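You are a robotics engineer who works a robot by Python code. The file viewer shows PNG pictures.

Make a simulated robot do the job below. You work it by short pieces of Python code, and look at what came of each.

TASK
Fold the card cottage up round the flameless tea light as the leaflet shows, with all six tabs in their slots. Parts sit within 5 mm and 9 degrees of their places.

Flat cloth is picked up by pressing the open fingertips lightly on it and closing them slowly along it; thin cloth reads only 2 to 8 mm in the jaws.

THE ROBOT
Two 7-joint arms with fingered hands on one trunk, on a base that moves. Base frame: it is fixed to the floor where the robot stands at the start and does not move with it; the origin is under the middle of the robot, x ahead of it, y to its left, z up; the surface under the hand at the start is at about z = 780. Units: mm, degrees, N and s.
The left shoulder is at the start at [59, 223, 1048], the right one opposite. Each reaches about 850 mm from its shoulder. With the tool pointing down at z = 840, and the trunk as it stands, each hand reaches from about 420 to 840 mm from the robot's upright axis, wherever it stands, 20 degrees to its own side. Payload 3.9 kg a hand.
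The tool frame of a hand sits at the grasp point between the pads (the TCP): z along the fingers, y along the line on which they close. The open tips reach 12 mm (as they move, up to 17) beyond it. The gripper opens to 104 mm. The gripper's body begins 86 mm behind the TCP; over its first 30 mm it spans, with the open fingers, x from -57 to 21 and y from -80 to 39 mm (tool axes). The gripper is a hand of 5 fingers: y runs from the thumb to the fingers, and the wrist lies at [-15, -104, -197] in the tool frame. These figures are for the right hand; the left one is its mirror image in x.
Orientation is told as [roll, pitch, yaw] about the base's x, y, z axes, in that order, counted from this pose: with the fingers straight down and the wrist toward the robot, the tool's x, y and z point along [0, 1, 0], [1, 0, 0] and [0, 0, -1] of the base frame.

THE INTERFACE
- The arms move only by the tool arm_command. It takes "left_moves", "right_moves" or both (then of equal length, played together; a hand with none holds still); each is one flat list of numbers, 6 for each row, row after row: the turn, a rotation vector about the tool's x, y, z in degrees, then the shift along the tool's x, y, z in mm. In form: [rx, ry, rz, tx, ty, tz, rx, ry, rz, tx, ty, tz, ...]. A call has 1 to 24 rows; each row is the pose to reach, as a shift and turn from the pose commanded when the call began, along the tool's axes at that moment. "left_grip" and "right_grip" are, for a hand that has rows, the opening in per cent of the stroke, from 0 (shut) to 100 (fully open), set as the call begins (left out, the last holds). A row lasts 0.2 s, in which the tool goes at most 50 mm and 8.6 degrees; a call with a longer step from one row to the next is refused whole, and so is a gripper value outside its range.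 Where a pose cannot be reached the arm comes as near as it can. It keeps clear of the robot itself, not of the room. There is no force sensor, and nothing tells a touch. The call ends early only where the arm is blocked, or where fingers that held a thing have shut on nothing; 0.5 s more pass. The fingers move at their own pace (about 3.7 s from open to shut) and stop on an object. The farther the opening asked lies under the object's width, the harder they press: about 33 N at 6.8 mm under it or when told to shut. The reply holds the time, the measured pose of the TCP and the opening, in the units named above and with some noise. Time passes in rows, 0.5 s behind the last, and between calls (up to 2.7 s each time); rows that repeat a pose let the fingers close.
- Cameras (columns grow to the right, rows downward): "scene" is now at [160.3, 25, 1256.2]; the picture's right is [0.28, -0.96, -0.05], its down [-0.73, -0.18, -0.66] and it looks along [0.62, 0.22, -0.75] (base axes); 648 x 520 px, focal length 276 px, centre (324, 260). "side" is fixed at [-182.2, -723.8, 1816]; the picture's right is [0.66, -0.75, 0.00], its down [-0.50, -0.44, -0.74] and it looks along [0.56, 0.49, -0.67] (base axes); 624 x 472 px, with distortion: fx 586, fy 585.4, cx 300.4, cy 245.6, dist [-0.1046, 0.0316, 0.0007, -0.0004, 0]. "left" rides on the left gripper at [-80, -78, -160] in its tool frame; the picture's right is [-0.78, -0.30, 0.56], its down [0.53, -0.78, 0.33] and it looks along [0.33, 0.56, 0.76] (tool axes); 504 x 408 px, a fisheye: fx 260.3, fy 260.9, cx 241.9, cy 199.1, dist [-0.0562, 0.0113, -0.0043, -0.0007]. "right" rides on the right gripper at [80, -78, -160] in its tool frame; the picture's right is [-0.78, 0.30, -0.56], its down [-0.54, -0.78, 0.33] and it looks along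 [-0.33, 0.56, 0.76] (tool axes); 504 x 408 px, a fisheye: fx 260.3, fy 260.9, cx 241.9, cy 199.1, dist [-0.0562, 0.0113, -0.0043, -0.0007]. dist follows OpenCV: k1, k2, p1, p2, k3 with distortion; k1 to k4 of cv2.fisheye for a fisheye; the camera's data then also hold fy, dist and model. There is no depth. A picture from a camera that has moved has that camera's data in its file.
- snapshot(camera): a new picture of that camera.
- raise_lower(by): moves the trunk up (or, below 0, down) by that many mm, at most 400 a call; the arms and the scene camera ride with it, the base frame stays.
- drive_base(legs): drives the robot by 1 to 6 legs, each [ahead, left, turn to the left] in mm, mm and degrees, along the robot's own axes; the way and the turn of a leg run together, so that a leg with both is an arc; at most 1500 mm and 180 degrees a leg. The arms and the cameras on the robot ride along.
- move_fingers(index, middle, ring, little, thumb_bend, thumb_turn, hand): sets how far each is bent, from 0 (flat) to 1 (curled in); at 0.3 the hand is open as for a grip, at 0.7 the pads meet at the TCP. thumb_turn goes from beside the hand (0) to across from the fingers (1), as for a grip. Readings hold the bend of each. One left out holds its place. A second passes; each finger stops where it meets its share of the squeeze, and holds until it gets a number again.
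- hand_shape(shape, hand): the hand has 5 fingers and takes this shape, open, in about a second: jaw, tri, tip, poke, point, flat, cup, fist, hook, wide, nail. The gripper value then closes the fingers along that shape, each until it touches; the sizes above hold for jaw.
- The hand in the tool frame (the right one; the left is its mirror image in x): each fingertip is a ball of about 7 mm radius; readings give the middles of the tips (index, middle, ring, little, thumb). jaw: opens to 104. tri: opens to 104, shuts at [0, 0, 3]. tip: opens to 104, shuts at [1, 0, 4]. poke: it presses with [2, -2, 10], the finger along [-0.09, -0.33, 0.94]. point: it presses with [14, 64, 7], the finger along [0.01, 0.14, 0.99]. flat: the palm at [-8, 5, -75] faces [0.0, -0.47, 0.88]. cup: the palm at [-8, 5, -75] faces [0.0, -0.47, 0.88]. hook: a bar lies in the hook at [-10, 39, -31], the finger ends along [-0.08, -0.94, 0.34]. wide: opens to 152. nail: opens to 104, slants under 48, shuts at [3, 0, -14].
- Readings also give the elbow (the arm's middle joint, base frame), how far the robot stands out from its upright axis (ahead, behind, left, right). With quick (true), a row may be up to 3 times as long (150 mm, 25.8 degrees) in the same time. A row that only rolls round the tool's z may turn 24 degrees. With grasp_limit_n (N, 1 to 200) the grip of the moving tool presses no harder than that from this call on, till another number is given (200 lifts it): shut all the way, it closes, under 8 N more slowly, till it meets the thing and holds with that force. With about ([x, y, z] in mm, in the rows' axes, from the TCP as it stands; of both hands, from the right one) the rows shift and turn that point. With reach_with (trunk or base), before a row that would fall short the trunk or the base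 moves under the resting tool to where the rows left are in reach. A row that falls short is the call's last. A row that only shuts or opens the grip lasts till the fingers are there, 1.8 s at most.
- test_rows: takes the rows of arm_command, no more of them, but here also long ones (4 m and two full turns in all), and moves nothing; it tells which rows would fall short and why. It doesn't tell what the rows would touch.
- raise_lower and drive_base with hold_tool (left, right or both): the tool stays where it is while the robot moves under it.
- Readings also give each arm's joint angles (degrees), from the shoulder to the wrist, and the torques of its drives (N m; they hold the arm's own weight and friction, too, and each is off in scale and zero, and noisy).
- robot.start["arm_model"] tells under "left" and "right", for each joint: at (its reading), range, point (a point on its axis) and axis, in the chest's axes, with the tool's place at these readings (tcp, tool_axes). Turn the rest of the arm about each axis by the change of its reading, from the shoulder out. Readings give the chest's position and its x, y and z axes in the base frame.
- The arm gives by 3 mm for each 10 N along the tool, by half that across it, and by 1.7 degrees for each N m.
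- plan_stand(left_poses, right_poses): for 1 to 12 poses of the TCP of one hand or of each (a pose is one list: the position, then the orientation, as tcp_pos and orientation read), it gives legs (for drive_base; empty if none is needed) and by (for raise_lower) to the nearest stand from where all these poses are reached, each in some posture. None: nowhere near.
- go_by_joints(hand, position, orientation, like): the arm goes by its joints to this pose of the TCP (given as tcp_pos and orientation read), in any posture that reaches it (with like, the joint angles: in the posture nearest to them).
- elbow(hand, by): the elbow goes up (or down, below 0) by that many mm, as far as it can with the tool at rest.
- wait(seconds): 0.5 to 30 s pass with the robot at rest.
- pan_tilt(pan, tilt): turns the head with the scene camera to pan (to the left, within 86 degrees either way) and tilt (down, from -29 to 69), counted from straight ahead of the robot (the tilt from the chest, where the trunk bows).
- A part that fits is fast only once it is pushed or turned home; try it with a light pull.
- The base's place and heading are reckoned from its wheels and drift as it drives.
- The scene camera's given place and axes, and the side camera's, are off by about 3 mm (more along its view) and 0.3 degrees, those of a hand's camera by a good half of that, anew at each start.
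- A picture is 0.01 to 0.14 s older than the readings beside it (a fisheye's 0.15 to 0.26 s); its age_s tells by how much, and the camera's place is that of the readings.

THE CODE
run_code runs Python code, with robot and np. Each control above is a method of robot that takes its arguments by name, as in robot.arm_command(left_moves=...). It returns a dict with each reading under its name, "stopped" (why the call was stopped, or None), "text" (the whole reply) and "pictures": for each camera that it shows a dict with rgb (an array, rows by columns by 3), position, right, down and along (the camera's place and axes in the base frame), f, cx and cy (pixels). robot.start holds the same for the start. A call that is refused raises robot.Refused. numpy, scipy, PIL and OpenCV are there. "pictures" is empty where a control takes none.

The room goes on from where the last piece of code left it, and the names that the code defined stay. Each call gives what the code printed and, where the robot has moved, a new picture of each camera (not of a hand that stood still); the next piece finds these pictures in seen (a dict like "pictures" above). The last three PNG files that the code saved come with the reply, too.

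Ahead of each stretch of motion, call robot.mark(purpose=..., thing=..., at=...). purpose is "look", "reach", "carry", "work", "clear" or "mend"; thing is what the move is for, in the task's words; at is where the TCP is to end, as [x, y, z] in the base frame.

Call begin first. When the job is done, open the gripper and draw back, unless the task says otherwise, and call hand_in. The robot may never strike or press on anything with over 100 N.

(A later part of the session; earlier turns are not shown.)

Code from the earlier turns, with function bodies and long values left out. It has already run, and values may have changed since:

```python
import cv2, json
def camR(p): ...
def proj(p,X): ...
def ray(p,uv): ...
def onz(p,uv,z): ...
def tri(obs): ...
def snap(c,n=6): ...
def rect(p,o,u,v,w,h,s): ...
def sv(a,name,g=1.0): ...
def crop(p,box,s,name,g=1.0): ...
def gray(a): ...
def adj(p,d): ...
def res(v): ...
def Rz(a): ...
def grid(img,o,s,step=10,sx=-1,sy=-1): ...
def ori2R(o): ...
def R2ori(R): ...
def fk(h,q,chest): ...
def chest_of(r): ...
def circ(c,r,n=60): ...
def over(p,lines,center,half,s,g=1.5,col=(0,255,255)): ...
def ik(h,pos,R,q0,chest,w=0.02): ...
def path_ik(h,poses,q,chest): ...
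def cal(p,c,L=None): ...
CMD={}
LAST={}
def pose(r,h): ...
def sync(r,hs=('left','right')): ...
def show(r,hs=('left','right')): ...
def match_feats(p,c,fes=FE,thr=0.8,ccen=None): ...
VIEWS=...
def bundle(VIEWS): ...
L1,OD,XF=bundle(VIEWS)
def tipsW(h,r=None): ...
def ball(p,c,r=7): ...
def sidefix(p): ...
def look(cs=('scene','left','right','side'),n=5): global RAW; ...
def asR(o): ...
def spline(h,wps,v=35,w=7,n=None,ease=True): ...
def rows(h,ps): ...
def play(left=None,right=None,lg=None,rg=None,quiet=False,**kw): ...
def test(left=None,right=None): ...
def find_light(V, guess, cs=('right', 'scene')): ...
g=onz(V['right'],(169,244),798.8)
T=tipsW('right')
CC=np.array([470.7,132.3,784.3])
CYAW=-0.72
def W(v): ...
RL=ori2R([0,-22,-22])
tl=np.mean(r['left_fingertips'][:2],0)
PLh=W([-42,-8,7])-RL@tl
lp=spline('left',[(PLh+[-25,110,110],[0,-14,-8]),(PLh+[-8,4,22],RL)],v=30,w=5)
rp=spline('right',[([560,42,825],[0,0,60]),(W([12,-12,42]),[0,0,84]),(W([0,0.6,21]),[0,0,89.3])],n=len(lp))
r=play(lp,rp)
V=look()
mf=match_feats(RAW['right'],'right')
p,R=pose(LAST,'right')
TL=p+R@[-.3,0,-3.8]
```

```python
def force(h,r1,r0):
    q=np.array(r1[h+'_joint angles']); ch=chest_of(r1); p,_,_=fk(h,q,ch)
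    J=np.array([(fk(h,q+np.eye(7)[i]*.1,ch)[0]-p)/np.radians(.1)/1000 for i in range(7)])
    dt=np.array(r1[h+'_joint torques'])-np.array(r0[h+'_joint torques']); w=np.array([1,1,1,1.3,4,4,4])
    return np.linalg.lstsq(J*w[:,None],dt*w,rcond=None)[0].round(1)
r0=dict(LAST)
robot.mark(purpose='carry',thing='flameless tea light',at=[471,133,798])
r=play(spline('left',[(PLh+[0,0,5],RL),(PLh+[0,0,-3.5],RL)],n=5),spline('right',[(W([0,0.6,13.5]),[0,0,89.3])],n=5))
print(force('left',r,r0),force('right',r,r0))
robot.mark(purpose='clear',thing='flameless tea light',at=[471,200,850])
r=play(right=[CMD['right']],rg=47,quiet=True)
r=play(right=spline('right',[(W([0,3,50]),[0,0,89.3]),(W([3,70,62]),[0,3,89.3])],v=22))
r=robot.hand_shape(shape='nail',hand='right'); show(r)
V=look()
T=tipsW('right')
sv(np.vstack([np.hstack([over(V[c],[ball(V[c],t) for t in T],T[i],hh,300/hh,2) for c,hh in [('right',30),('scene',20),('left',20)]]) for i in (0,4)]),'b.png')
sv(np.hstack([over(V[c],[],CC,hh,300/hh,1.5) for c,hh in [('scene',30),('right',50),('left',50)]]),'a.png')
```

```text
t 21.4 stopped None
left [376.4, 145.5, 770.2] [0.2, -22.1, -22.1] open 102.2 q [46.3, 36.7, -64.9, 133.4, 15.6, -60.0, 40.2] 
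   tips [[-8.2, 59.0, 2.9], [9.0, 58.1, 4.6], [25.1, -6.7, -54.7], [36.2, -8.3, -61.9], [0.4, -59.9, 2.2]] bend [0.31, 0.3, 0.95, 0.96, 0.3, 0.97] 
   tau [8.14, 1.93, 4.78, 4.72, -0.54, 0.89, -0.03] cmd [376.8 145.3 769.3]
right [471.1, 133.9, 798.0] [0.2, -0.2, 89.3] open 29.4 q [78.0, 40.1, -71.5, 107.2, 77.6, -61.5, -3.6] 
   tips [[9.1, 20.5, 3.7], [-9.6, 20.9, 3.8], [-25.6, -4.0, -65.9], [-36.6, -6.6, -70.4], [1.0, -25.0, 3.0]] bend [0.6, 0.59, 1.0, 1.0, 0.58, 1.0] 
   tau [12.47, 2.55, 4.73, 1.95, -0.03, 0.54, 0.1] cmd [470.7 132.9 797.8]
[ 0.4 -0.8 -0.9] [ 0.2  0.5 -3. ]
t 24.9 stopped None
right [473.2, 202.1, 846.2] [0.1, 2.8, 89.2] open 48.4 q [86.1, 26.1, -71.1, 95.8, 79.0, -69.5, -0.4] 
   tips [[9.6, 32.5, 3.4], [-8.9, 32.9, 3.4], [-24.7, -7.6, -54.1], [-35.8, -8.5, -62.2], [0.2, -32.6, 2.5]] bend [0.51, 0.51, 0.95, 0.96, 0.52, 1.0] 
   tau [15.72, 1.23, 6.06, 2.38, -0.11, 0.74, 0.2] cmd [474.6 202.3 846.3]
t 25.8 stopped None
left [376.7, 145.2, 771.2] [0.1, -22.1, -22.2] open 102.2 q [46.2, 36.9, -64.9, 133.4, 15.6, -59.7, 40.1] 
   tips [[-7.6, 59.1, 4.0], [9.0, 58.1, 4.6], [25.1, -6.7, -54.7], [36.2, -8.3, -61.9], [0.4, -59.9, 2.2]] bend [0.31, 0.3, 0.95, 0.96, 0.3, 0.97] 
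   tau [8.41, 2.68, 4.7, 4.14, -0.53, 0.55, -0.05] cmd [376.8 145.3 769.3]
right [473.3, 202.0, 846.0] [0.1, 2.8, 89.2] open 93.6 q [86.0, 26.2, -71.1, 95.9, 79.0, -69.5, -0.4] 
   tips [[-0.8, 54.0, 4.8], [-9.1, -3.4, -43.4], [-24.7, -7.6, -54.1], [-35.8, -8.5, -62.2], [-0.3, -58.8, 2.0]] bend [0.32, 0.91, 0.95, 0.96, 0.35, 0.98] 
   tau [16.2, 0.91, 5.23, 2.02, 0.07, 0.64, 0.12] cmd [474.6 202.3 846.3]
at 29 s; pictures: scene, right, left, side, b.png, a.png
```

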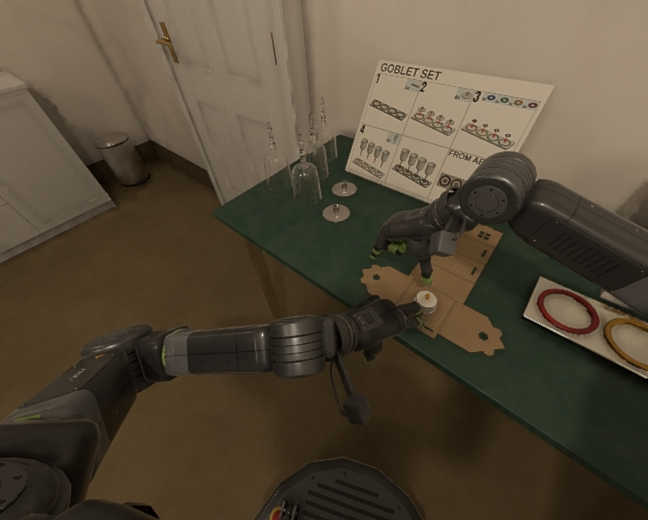

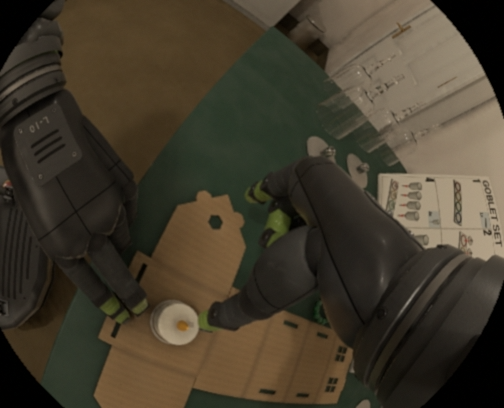

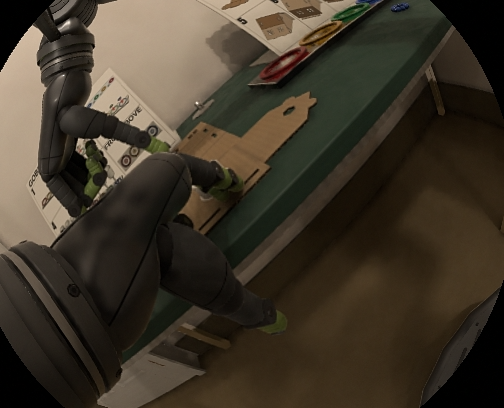

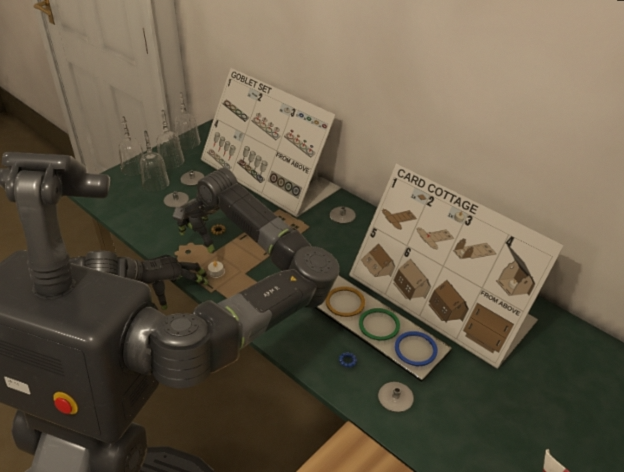

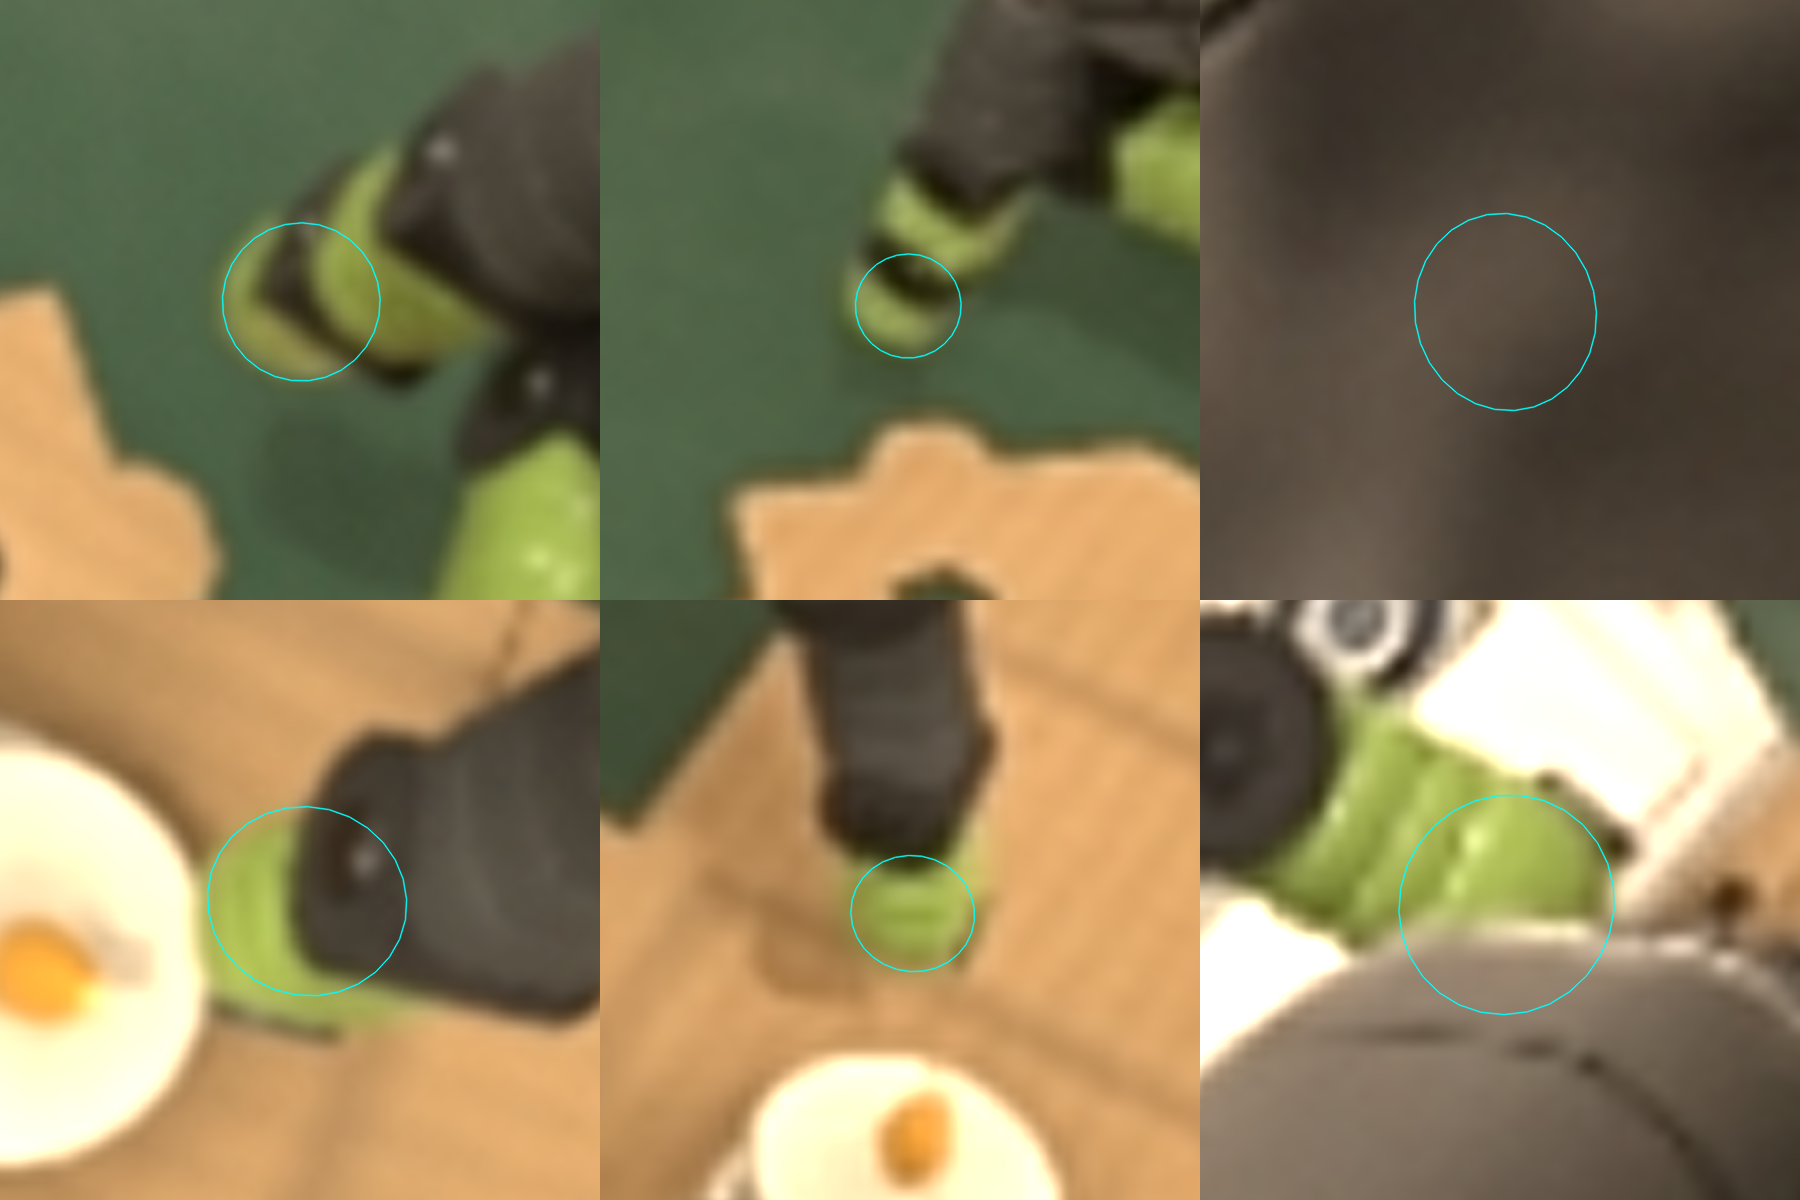

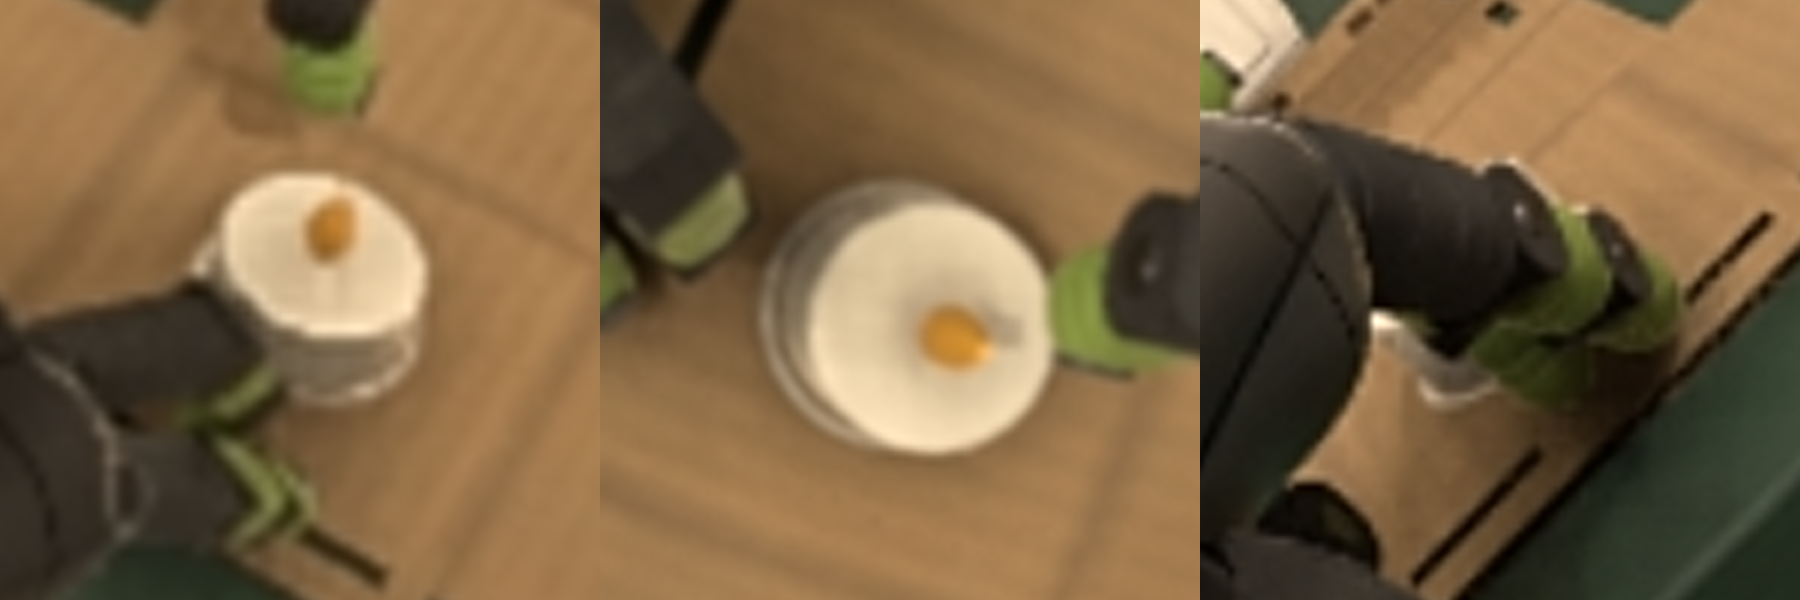

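```python
VIEWS.append(('right',RAW['right'],1,{k:v for k,v in match_feats(RAW['right'],'right').items() if k not in('ring','slotL','slotR')}))
VIEWS.append(('left',RAW['left'],1,{k:v for k,v in match_feats(RAW['left'],'left').items() if k in('holeR',)}))
print([list(v[3]) for v in VIEWS[-2:]])
r0=dict(LAST)
robot.mark(purpose='reach',thing='left gable of the card cottage',at=list(W([0,136,12])))
r=play(spline('left',[(PLh+[0,0,-6],RL)],n=4),spline('right',[(W([0,125,42]),[0,7,89.3]),(W([0,136,14]),[0,8,89.3])],n=10),rg=38)
print(force('left',r,r0))
V=look()
T=tipsW('right'); print(T)
sv(np.vstack([np.hstack([over(V[c],[ball(V[c],t) for t in T],T[i],hh,300/hh,2) for c,hh in [('right',35),('scene',20),('side',15)]]) for i in (0,4)]),'b.png')
```

```text
[['holeL', 's1L', 's1R', 's2L', 's2R', 'wL', 'wR'], ['holeR']]
t 32.3 stopped None
left [376.6, 145.1, 769.2] [0.0, -22.7, -22.1] open 102.1 q [45.6, 37.1, -64.9, 133.3, 14.6, -58.9, 40.2] 
   tips [[-8.7, 58.7, 2.8], [9.0, 58.1, 4.6], [25.1, -6.7, -54.7], [36.2, -8.3, -61.9], [0.4, -59.9, 2.2]] bend [0.3, 0.3, 0.95, 0.96, 0.3, 0.97] 
   tau [7.13, 2.56, 3.35, 3.31, -0.07, 0.18, -0.06] cmd [376.8 145.3 766.8]
right [471.7, 268.4, 797.3] [0.0, 7.8, 89.2] open 40.1 q [85.8, 12.3, -76.6, 79.4, 75.7, -68.1, -2.3] 
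   tips [[0.9, 27.6, -13.8], [-9.2, -3.6, -47.2], [-24.7, -7.6, -54.1], [-36.7, -8.5, -61.2], [0.5, -26.9, -14.0]] bend [0.65, 0.93, 0.95, 0.96, 0.43, 1.0] 
   tau [17.47, 0.15, 5.53, 2.39, 0.07, 0.54, 0.11] cmd [472.4 268.3 798.3]
[ 0.  -1.1 -3.7]
[[471.20802795 297.62723325 807.2265704 ]
 [480.93874301 271.11035399 844.55187413]
 [496.39497484 267.8676813  851.93089652]
 [508.39480911 267.77203564 859.0873502 ]
 [470.85446943 243.65829483 814.82121867]]
at 32 s; pictures: scene, right, side, b.png
```

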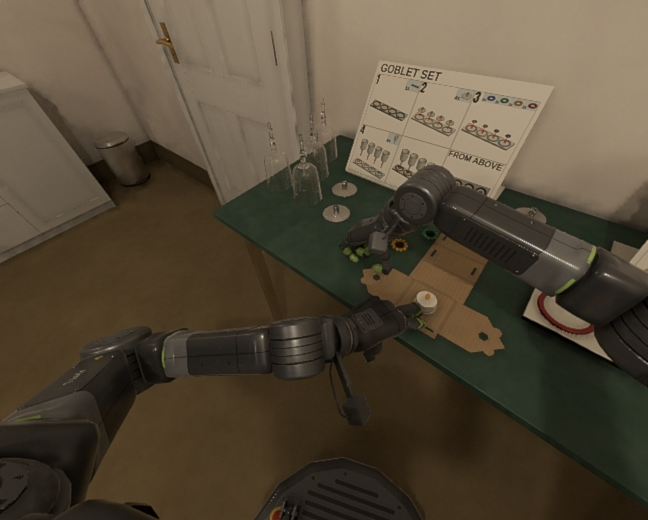

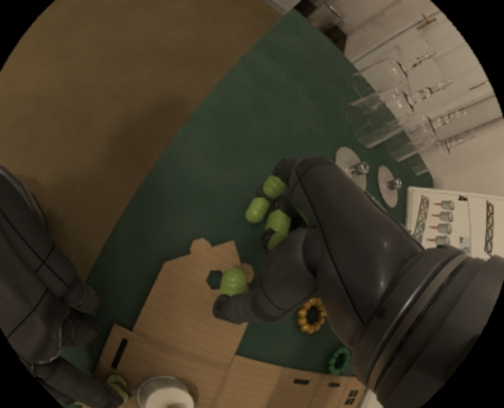

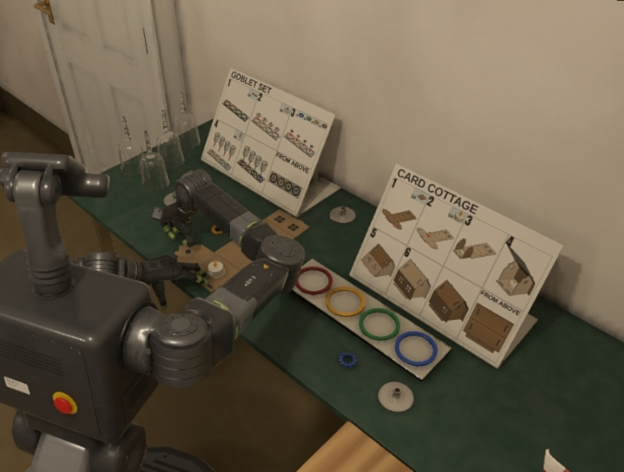

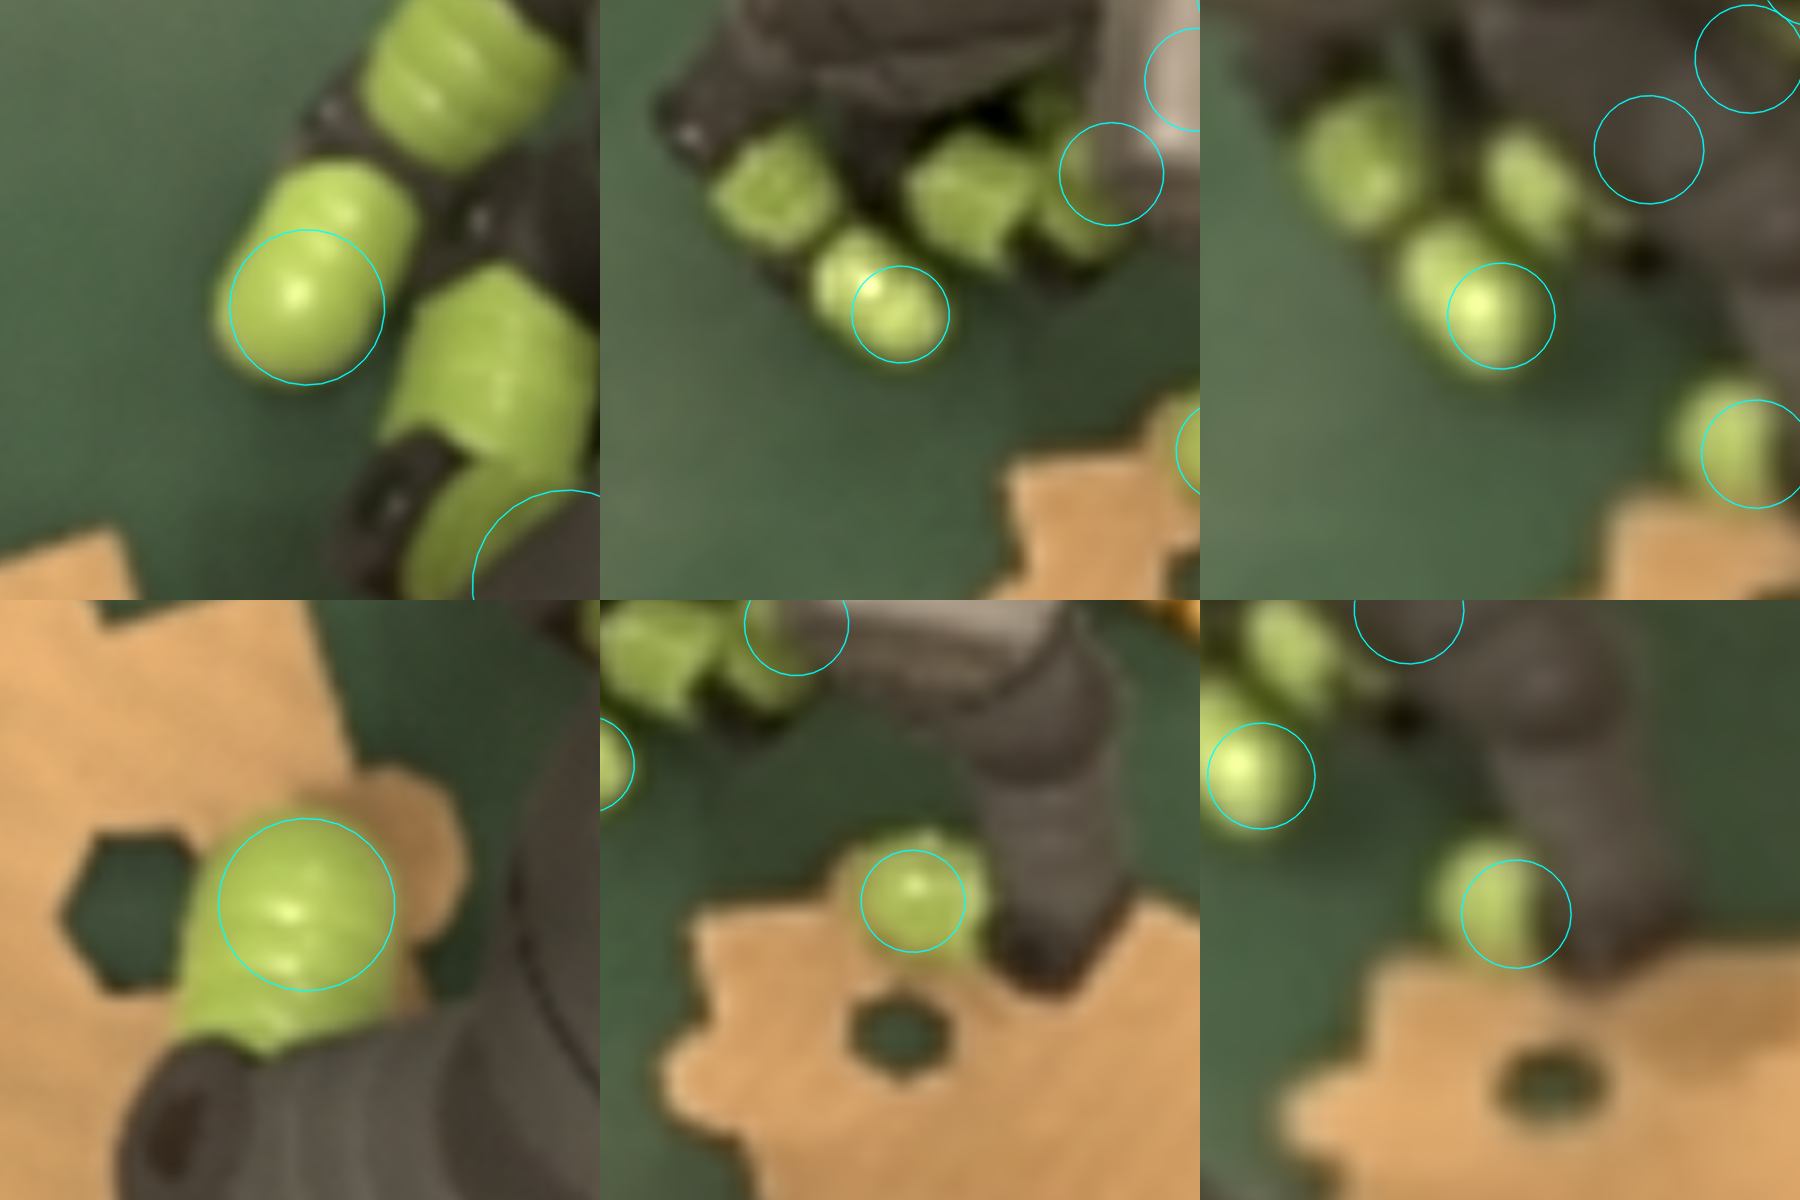

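```python
def uncrop(p,center,half,s,xy):
    u,v=proj(p,center)[0]; return np.array([int(u-half),int(v-half)])+np.array(xy)/s
def t3(i,pts):
    return tri([(V[c],uncrop(V[c],T[i],hh,300/hh,xy)) for (c,hh),xy in zip([('right',35),('scene',20),('side',15)],pts)])
tip=t3(0,[(297,305),(295,315),(290,320)]); dip=t3(0,[(378,158),(212,255),(205,232)]); pk=t3(0,[(116,523),(405,462),(412,503)])
print(tip,dip,pk,sep='\n')
d=tip[0]-dip[0]; print(d,np.degrees(np.arctan2(-d[2],np.hypot(d[0],d[1]))))
# ---- card model: mid-plane hinges, thickness TH
TH=2.6
GO=np.array([[43,0],[43,59],[27.8,74.2],[30.3,82],[29.8,84.3],[23.5,90],[21,90.4],[14.3,87.7],[0,102.2]])
GO=np.vstack([GO,GO[-2::-1]*[-1,1]])
HEX=np.array([[9*np.sin(a),66+9*np.cos(a)] for a in np.radians(np.arange(0,361,60))])
def box(x0,x1,y0,y1): return np.array([[x0,y0],[x1,y0],[x1,y1],[x0,y1],[x0,y0]],float)
LEN=[60,63.64,63.64,58.3]
def strip_frames(a):
    o=np.array([45.,0,-TH/2]); th=0; F=[]
    for i in range(4):
        th+=a[i]; t=np.radians(th); d=np.array([np.cos(t),0,np.sin(t)]); n=np.array([-np.sin(t),0,np.cos(t)]); F.append((o,d,n)); o=o+d*LEN[i]
    return F
def card(st,sides=(1,-1),parts=('floor','gL','gR','strip')):
    L=[]; Y=np.array([0,1.,0])
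    if 'floor' in parts:
        for q in [np.array([[-43,45],[-57,45],[-57,-45],[-43,-45.]]),box(-47.7,-42.3,10,38),box(-47.7,-42.3,-38,-10)]: L.append(np.c_[q,np.zeros(len(q))])
    for nm,sg in(('gL',1),('gR',-1)):
        if nm not in parts: continue
        t=np.radians(st[nm]); d=np.array([0,sg*np.cos(t),np.sin(t)]); n=np.array([0,-sg*np.sin(t),np.cos(t)])
        for s in sides:
            for q in(GO,HEX): L.append(np.array([0,45*sg,-TH/2])+s*n*TH/2+q[:,:1]*[1,0,0]+q[:,1:]*d)
    if 'strip' in parts:
        for i,(o,d,n) in enumerate(strip_frames(st['a'])):
            Q=[box(0,LEN[i],-58,58)]
            if i in(1,2): Q+=[box(19.5,44.1,42.2,47.8),box(19.5,44.1,-47.8,-42.2)]
            if i==3: Q+=[box(14,38,13.5,37.5),box(14,38,-37.5,-13.5)]+[np.array([[58.3,12],[61.3,16],[61.3,32],[58.3,36]])*[1,k] for k in(1,-1)]
            for s in sides:
                for q in Q: L.append(o+s*n*TH/2+q[:,:1]*d+q[:,1:]*Y)
    Rm=Rz(st['yaw']); return [st['c']+l@Rm.T for l in L]
ST={'c':np.array([470.7,132.3,782.5]),'yaw':CYAW,'gL':0,'gR':0,'a':[0,0,0,0]}
sv(np.hstack([over(V[c],card(ST,(1,)),W(v),hh,450/hh,1.8) for c,hh,v in [('right',110,[20,80,0]),('left',90,[0,-40,0])]]),'a.png')
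```

```text
(array([469.58239758, 297.22515584, 808.11691394]), [array([-0. , -0.6]), array([0.1, 0.2]), array([ 0.1, -0.1])])
(array([466.86611547, 309.51537307, 817.00607295]), [array([-0.3, -1.2]), array([ 0.3, -0.3]), array([0.1, 0.2])])
(array([471.04118963, 278.27412735, 786.47748314]), [array([-0.1, -0.5]), array([0. , 0.3]), array([ 0.2, -0.2])])
[  2.71628211 -12.29021723  -8.88915901] 35.230826382268994
at 32 s; pictures: a.png
```

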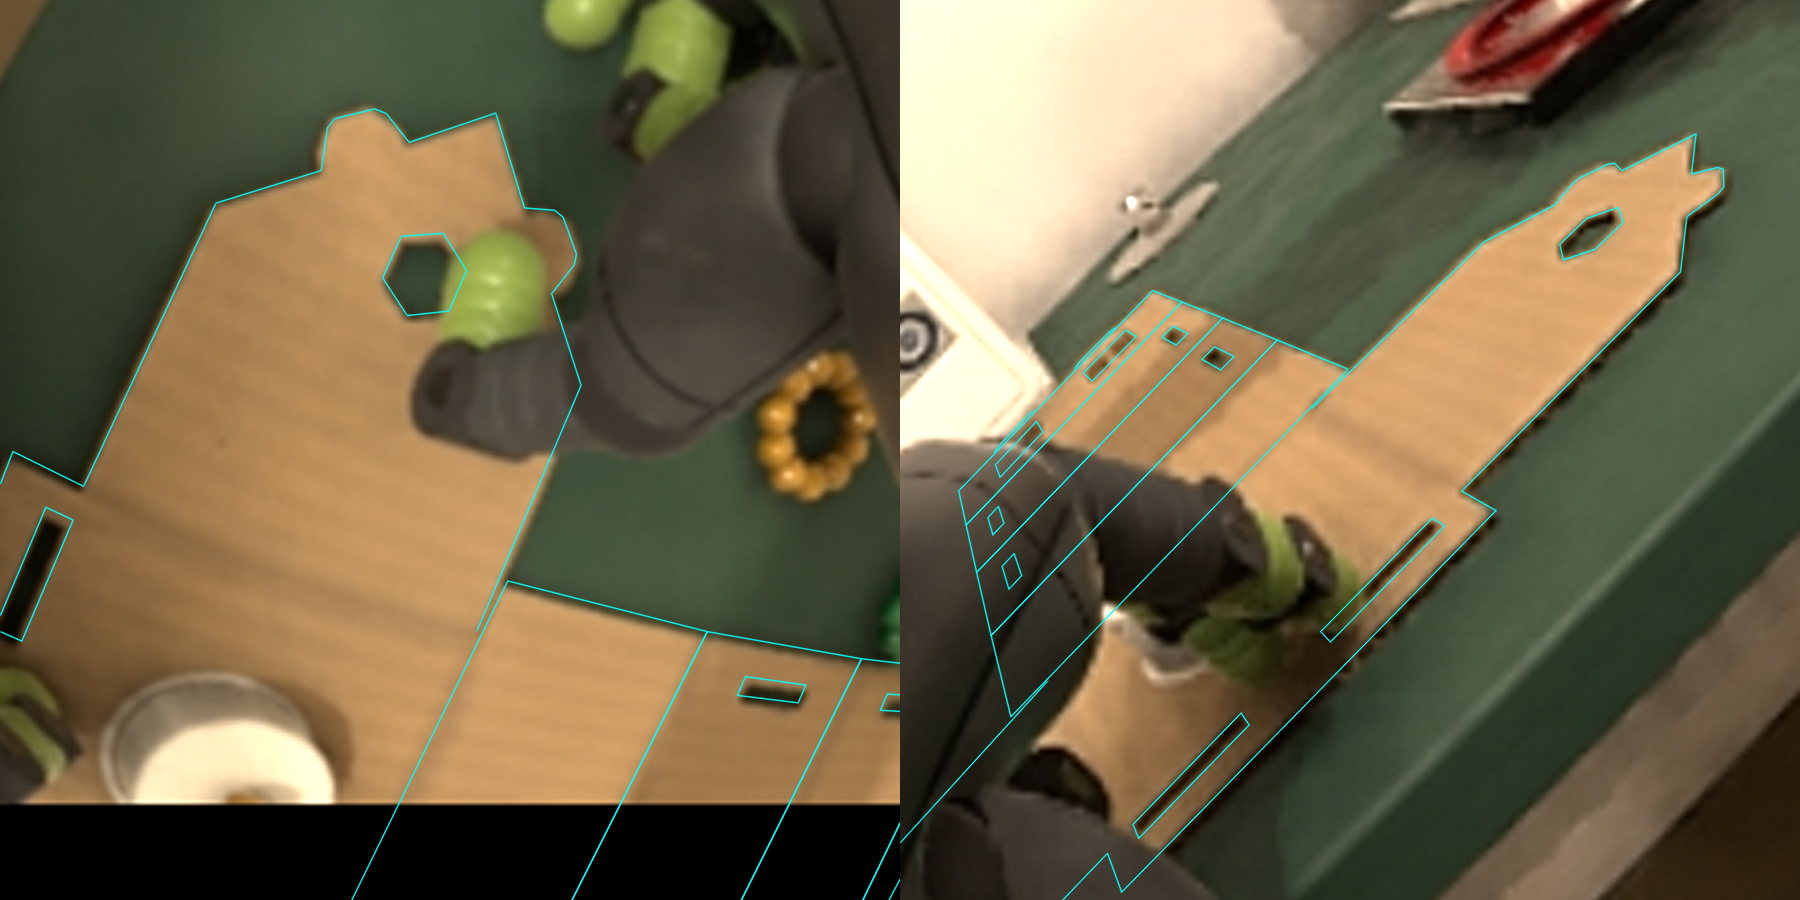

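```python
CC=ST['c'].copy()
def at(pt,o,off):
    R=asR(o); return (np.array(pt,float)-R@np.array(off,float),R)
IT=np.array([0.9,27.6,-13.8]); O=[0,8,89.3]
r0=dict(LAST)
robot.mark(purpose='work',thing='left gable of the card cottage',at=list(at(W([0.5,146,6]),O,IT)[0]))
r=play(right=spline('right',[at(W([0.5,157,8]),O,IT),at(W([0.5,153,6]),O,IT),at(W([0.5,146.5,6]),O,IT)],n=9))
print(force('right',r,r0),tipsW('right')[0])
V=look(('right','scene','side'))
T=tipsW('right')
sv(np.hstack([over(V[c],card(ST,(1,)),T[0],hh,300/hh,2) for c,hh in [('right',45),('scene',20),('side',15)]]),'b.png')
```

```text
t 34.6 stopped None
right [474.4, 251.4, 778.6] [0.0, 7.7, 89.2] open 42.1 q [83.5, 15.5, -77.0, 82.6, 74.5, -66.8, -2.5] 
   tips [[1.7, 29.3, -13.0], [-9.2, -3.6, -47.2], [-24.7, -7.6, -54.1], [-36.7, -8.5, -61.2], [0.5, -26.9, -14.0]] bend [0.62, 0.93, 0.95, 0.96, 0.43, 1.0] 
   tau [16.08, 0.91, 4.75, 2.05, 0.15, -0.04, 0.09] cmd [473.6 249.5 778.7]
[-0.5 -2.1 -1.8] [473.1298885  282.19836379 787.55698636]
at 35 s; pictures: scene, right, side, b.png
```

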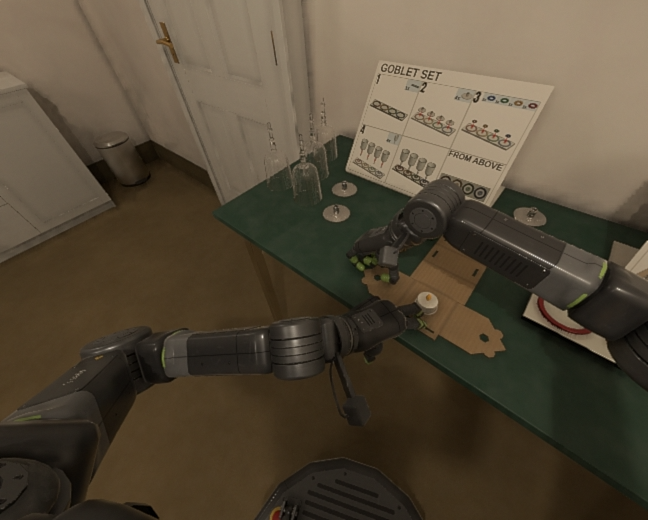

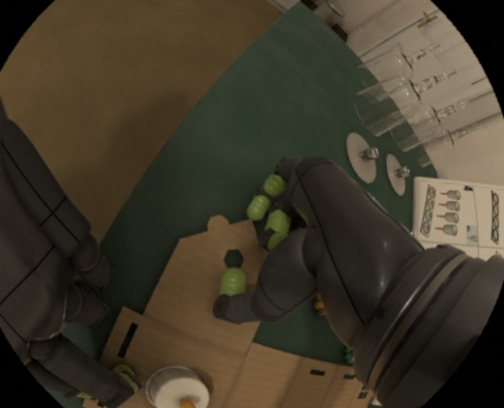

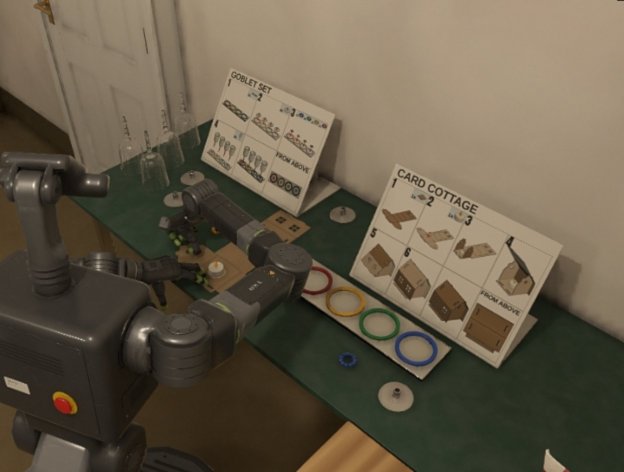

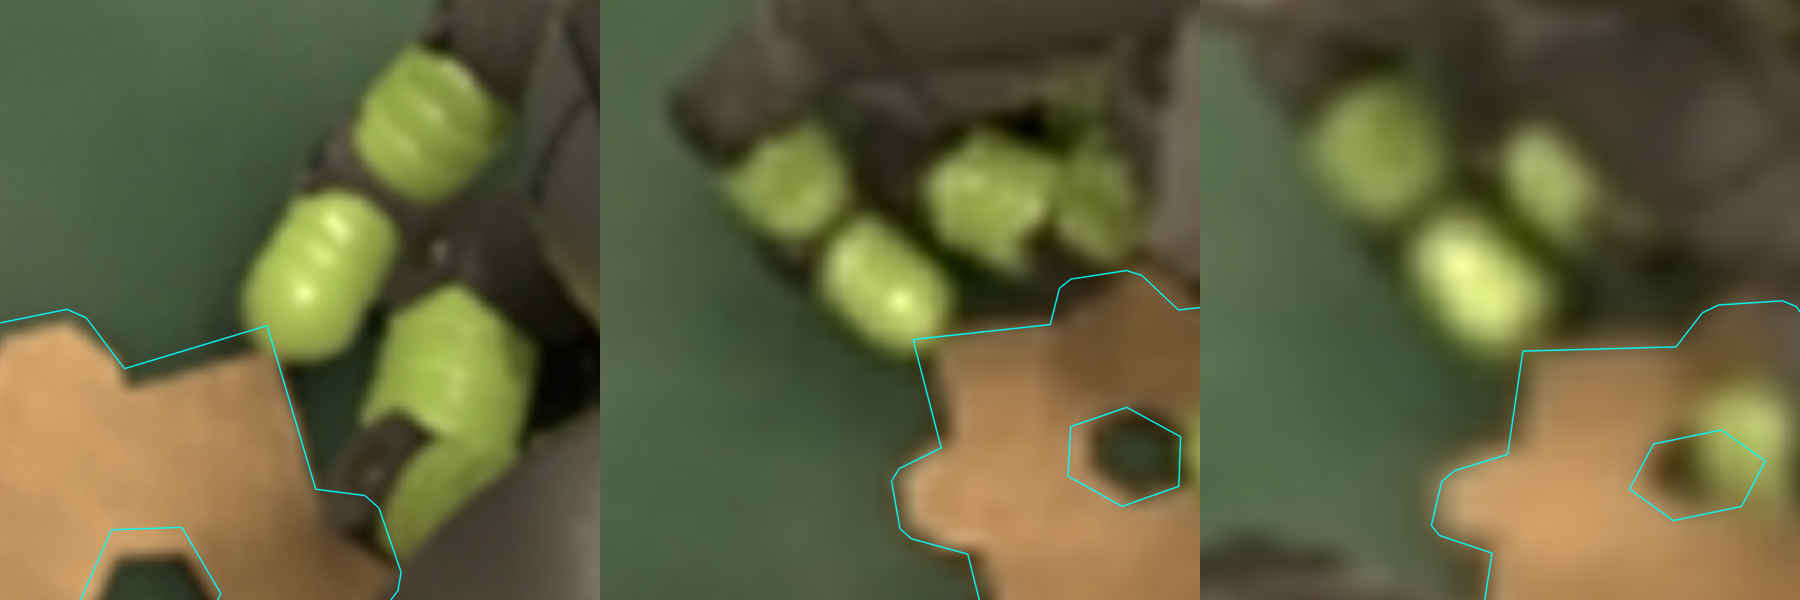

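```python
robot.mark(purpose='work',thing='left gable of the card cottage',at=list(at(W([0.5,144,26]),O,IT)[0]))
r=play(right=spline('right',[at(W([0.5,146,15]),O,IT),at(W([0.5,144,26]),O,IT)],n=6))
print(force('right',r,r0),tipsW('right')[0])
V=look()
T=tipsW('right')
sv(np.hstack([over(V[c],card(ST,(1,)),T[0],hh,300/hh,2) for c,hh in [('right',45),('scene',20),('side',15)]]),'b.png')
sv(np.hstack([over(V[c],card(ST,(1,)),W(v),hh,450/hh,1.8) for c,hh,v in [('right',110,[20,80,0]),('left',90,[0,-40,0])]]),'a.png')
```

```text
t 36.2 stopped None
right [474.2, 249.4, 800.0] [0.0, 7.7, 89.1] open 39.7 q [85.1, 15.9, -75.8, 83.8, 75.5, -68.8, -1.6] 
   tips [[0.6, 26.4, -13.6], [-9.2, -3.6, -47.2], [-24.7, -7.6, -54.1], [-36.7, -8.5, -61.2], [0.5, -26.9, -14.0]] bend [0.65, 0.93, 0.95, 0.96, 0.43, 1.0] 
   tau [15.73, 1.72, 4.61, 2.7, 0.23, -0.19, 0.09] cmd [473.6 247.  798.7]
[-0.9 -3.1 -1.7] [474.03963024 277.39014065 809.94013622]
at 36 s; pictures: scene, right, side, b.png, a.png
```

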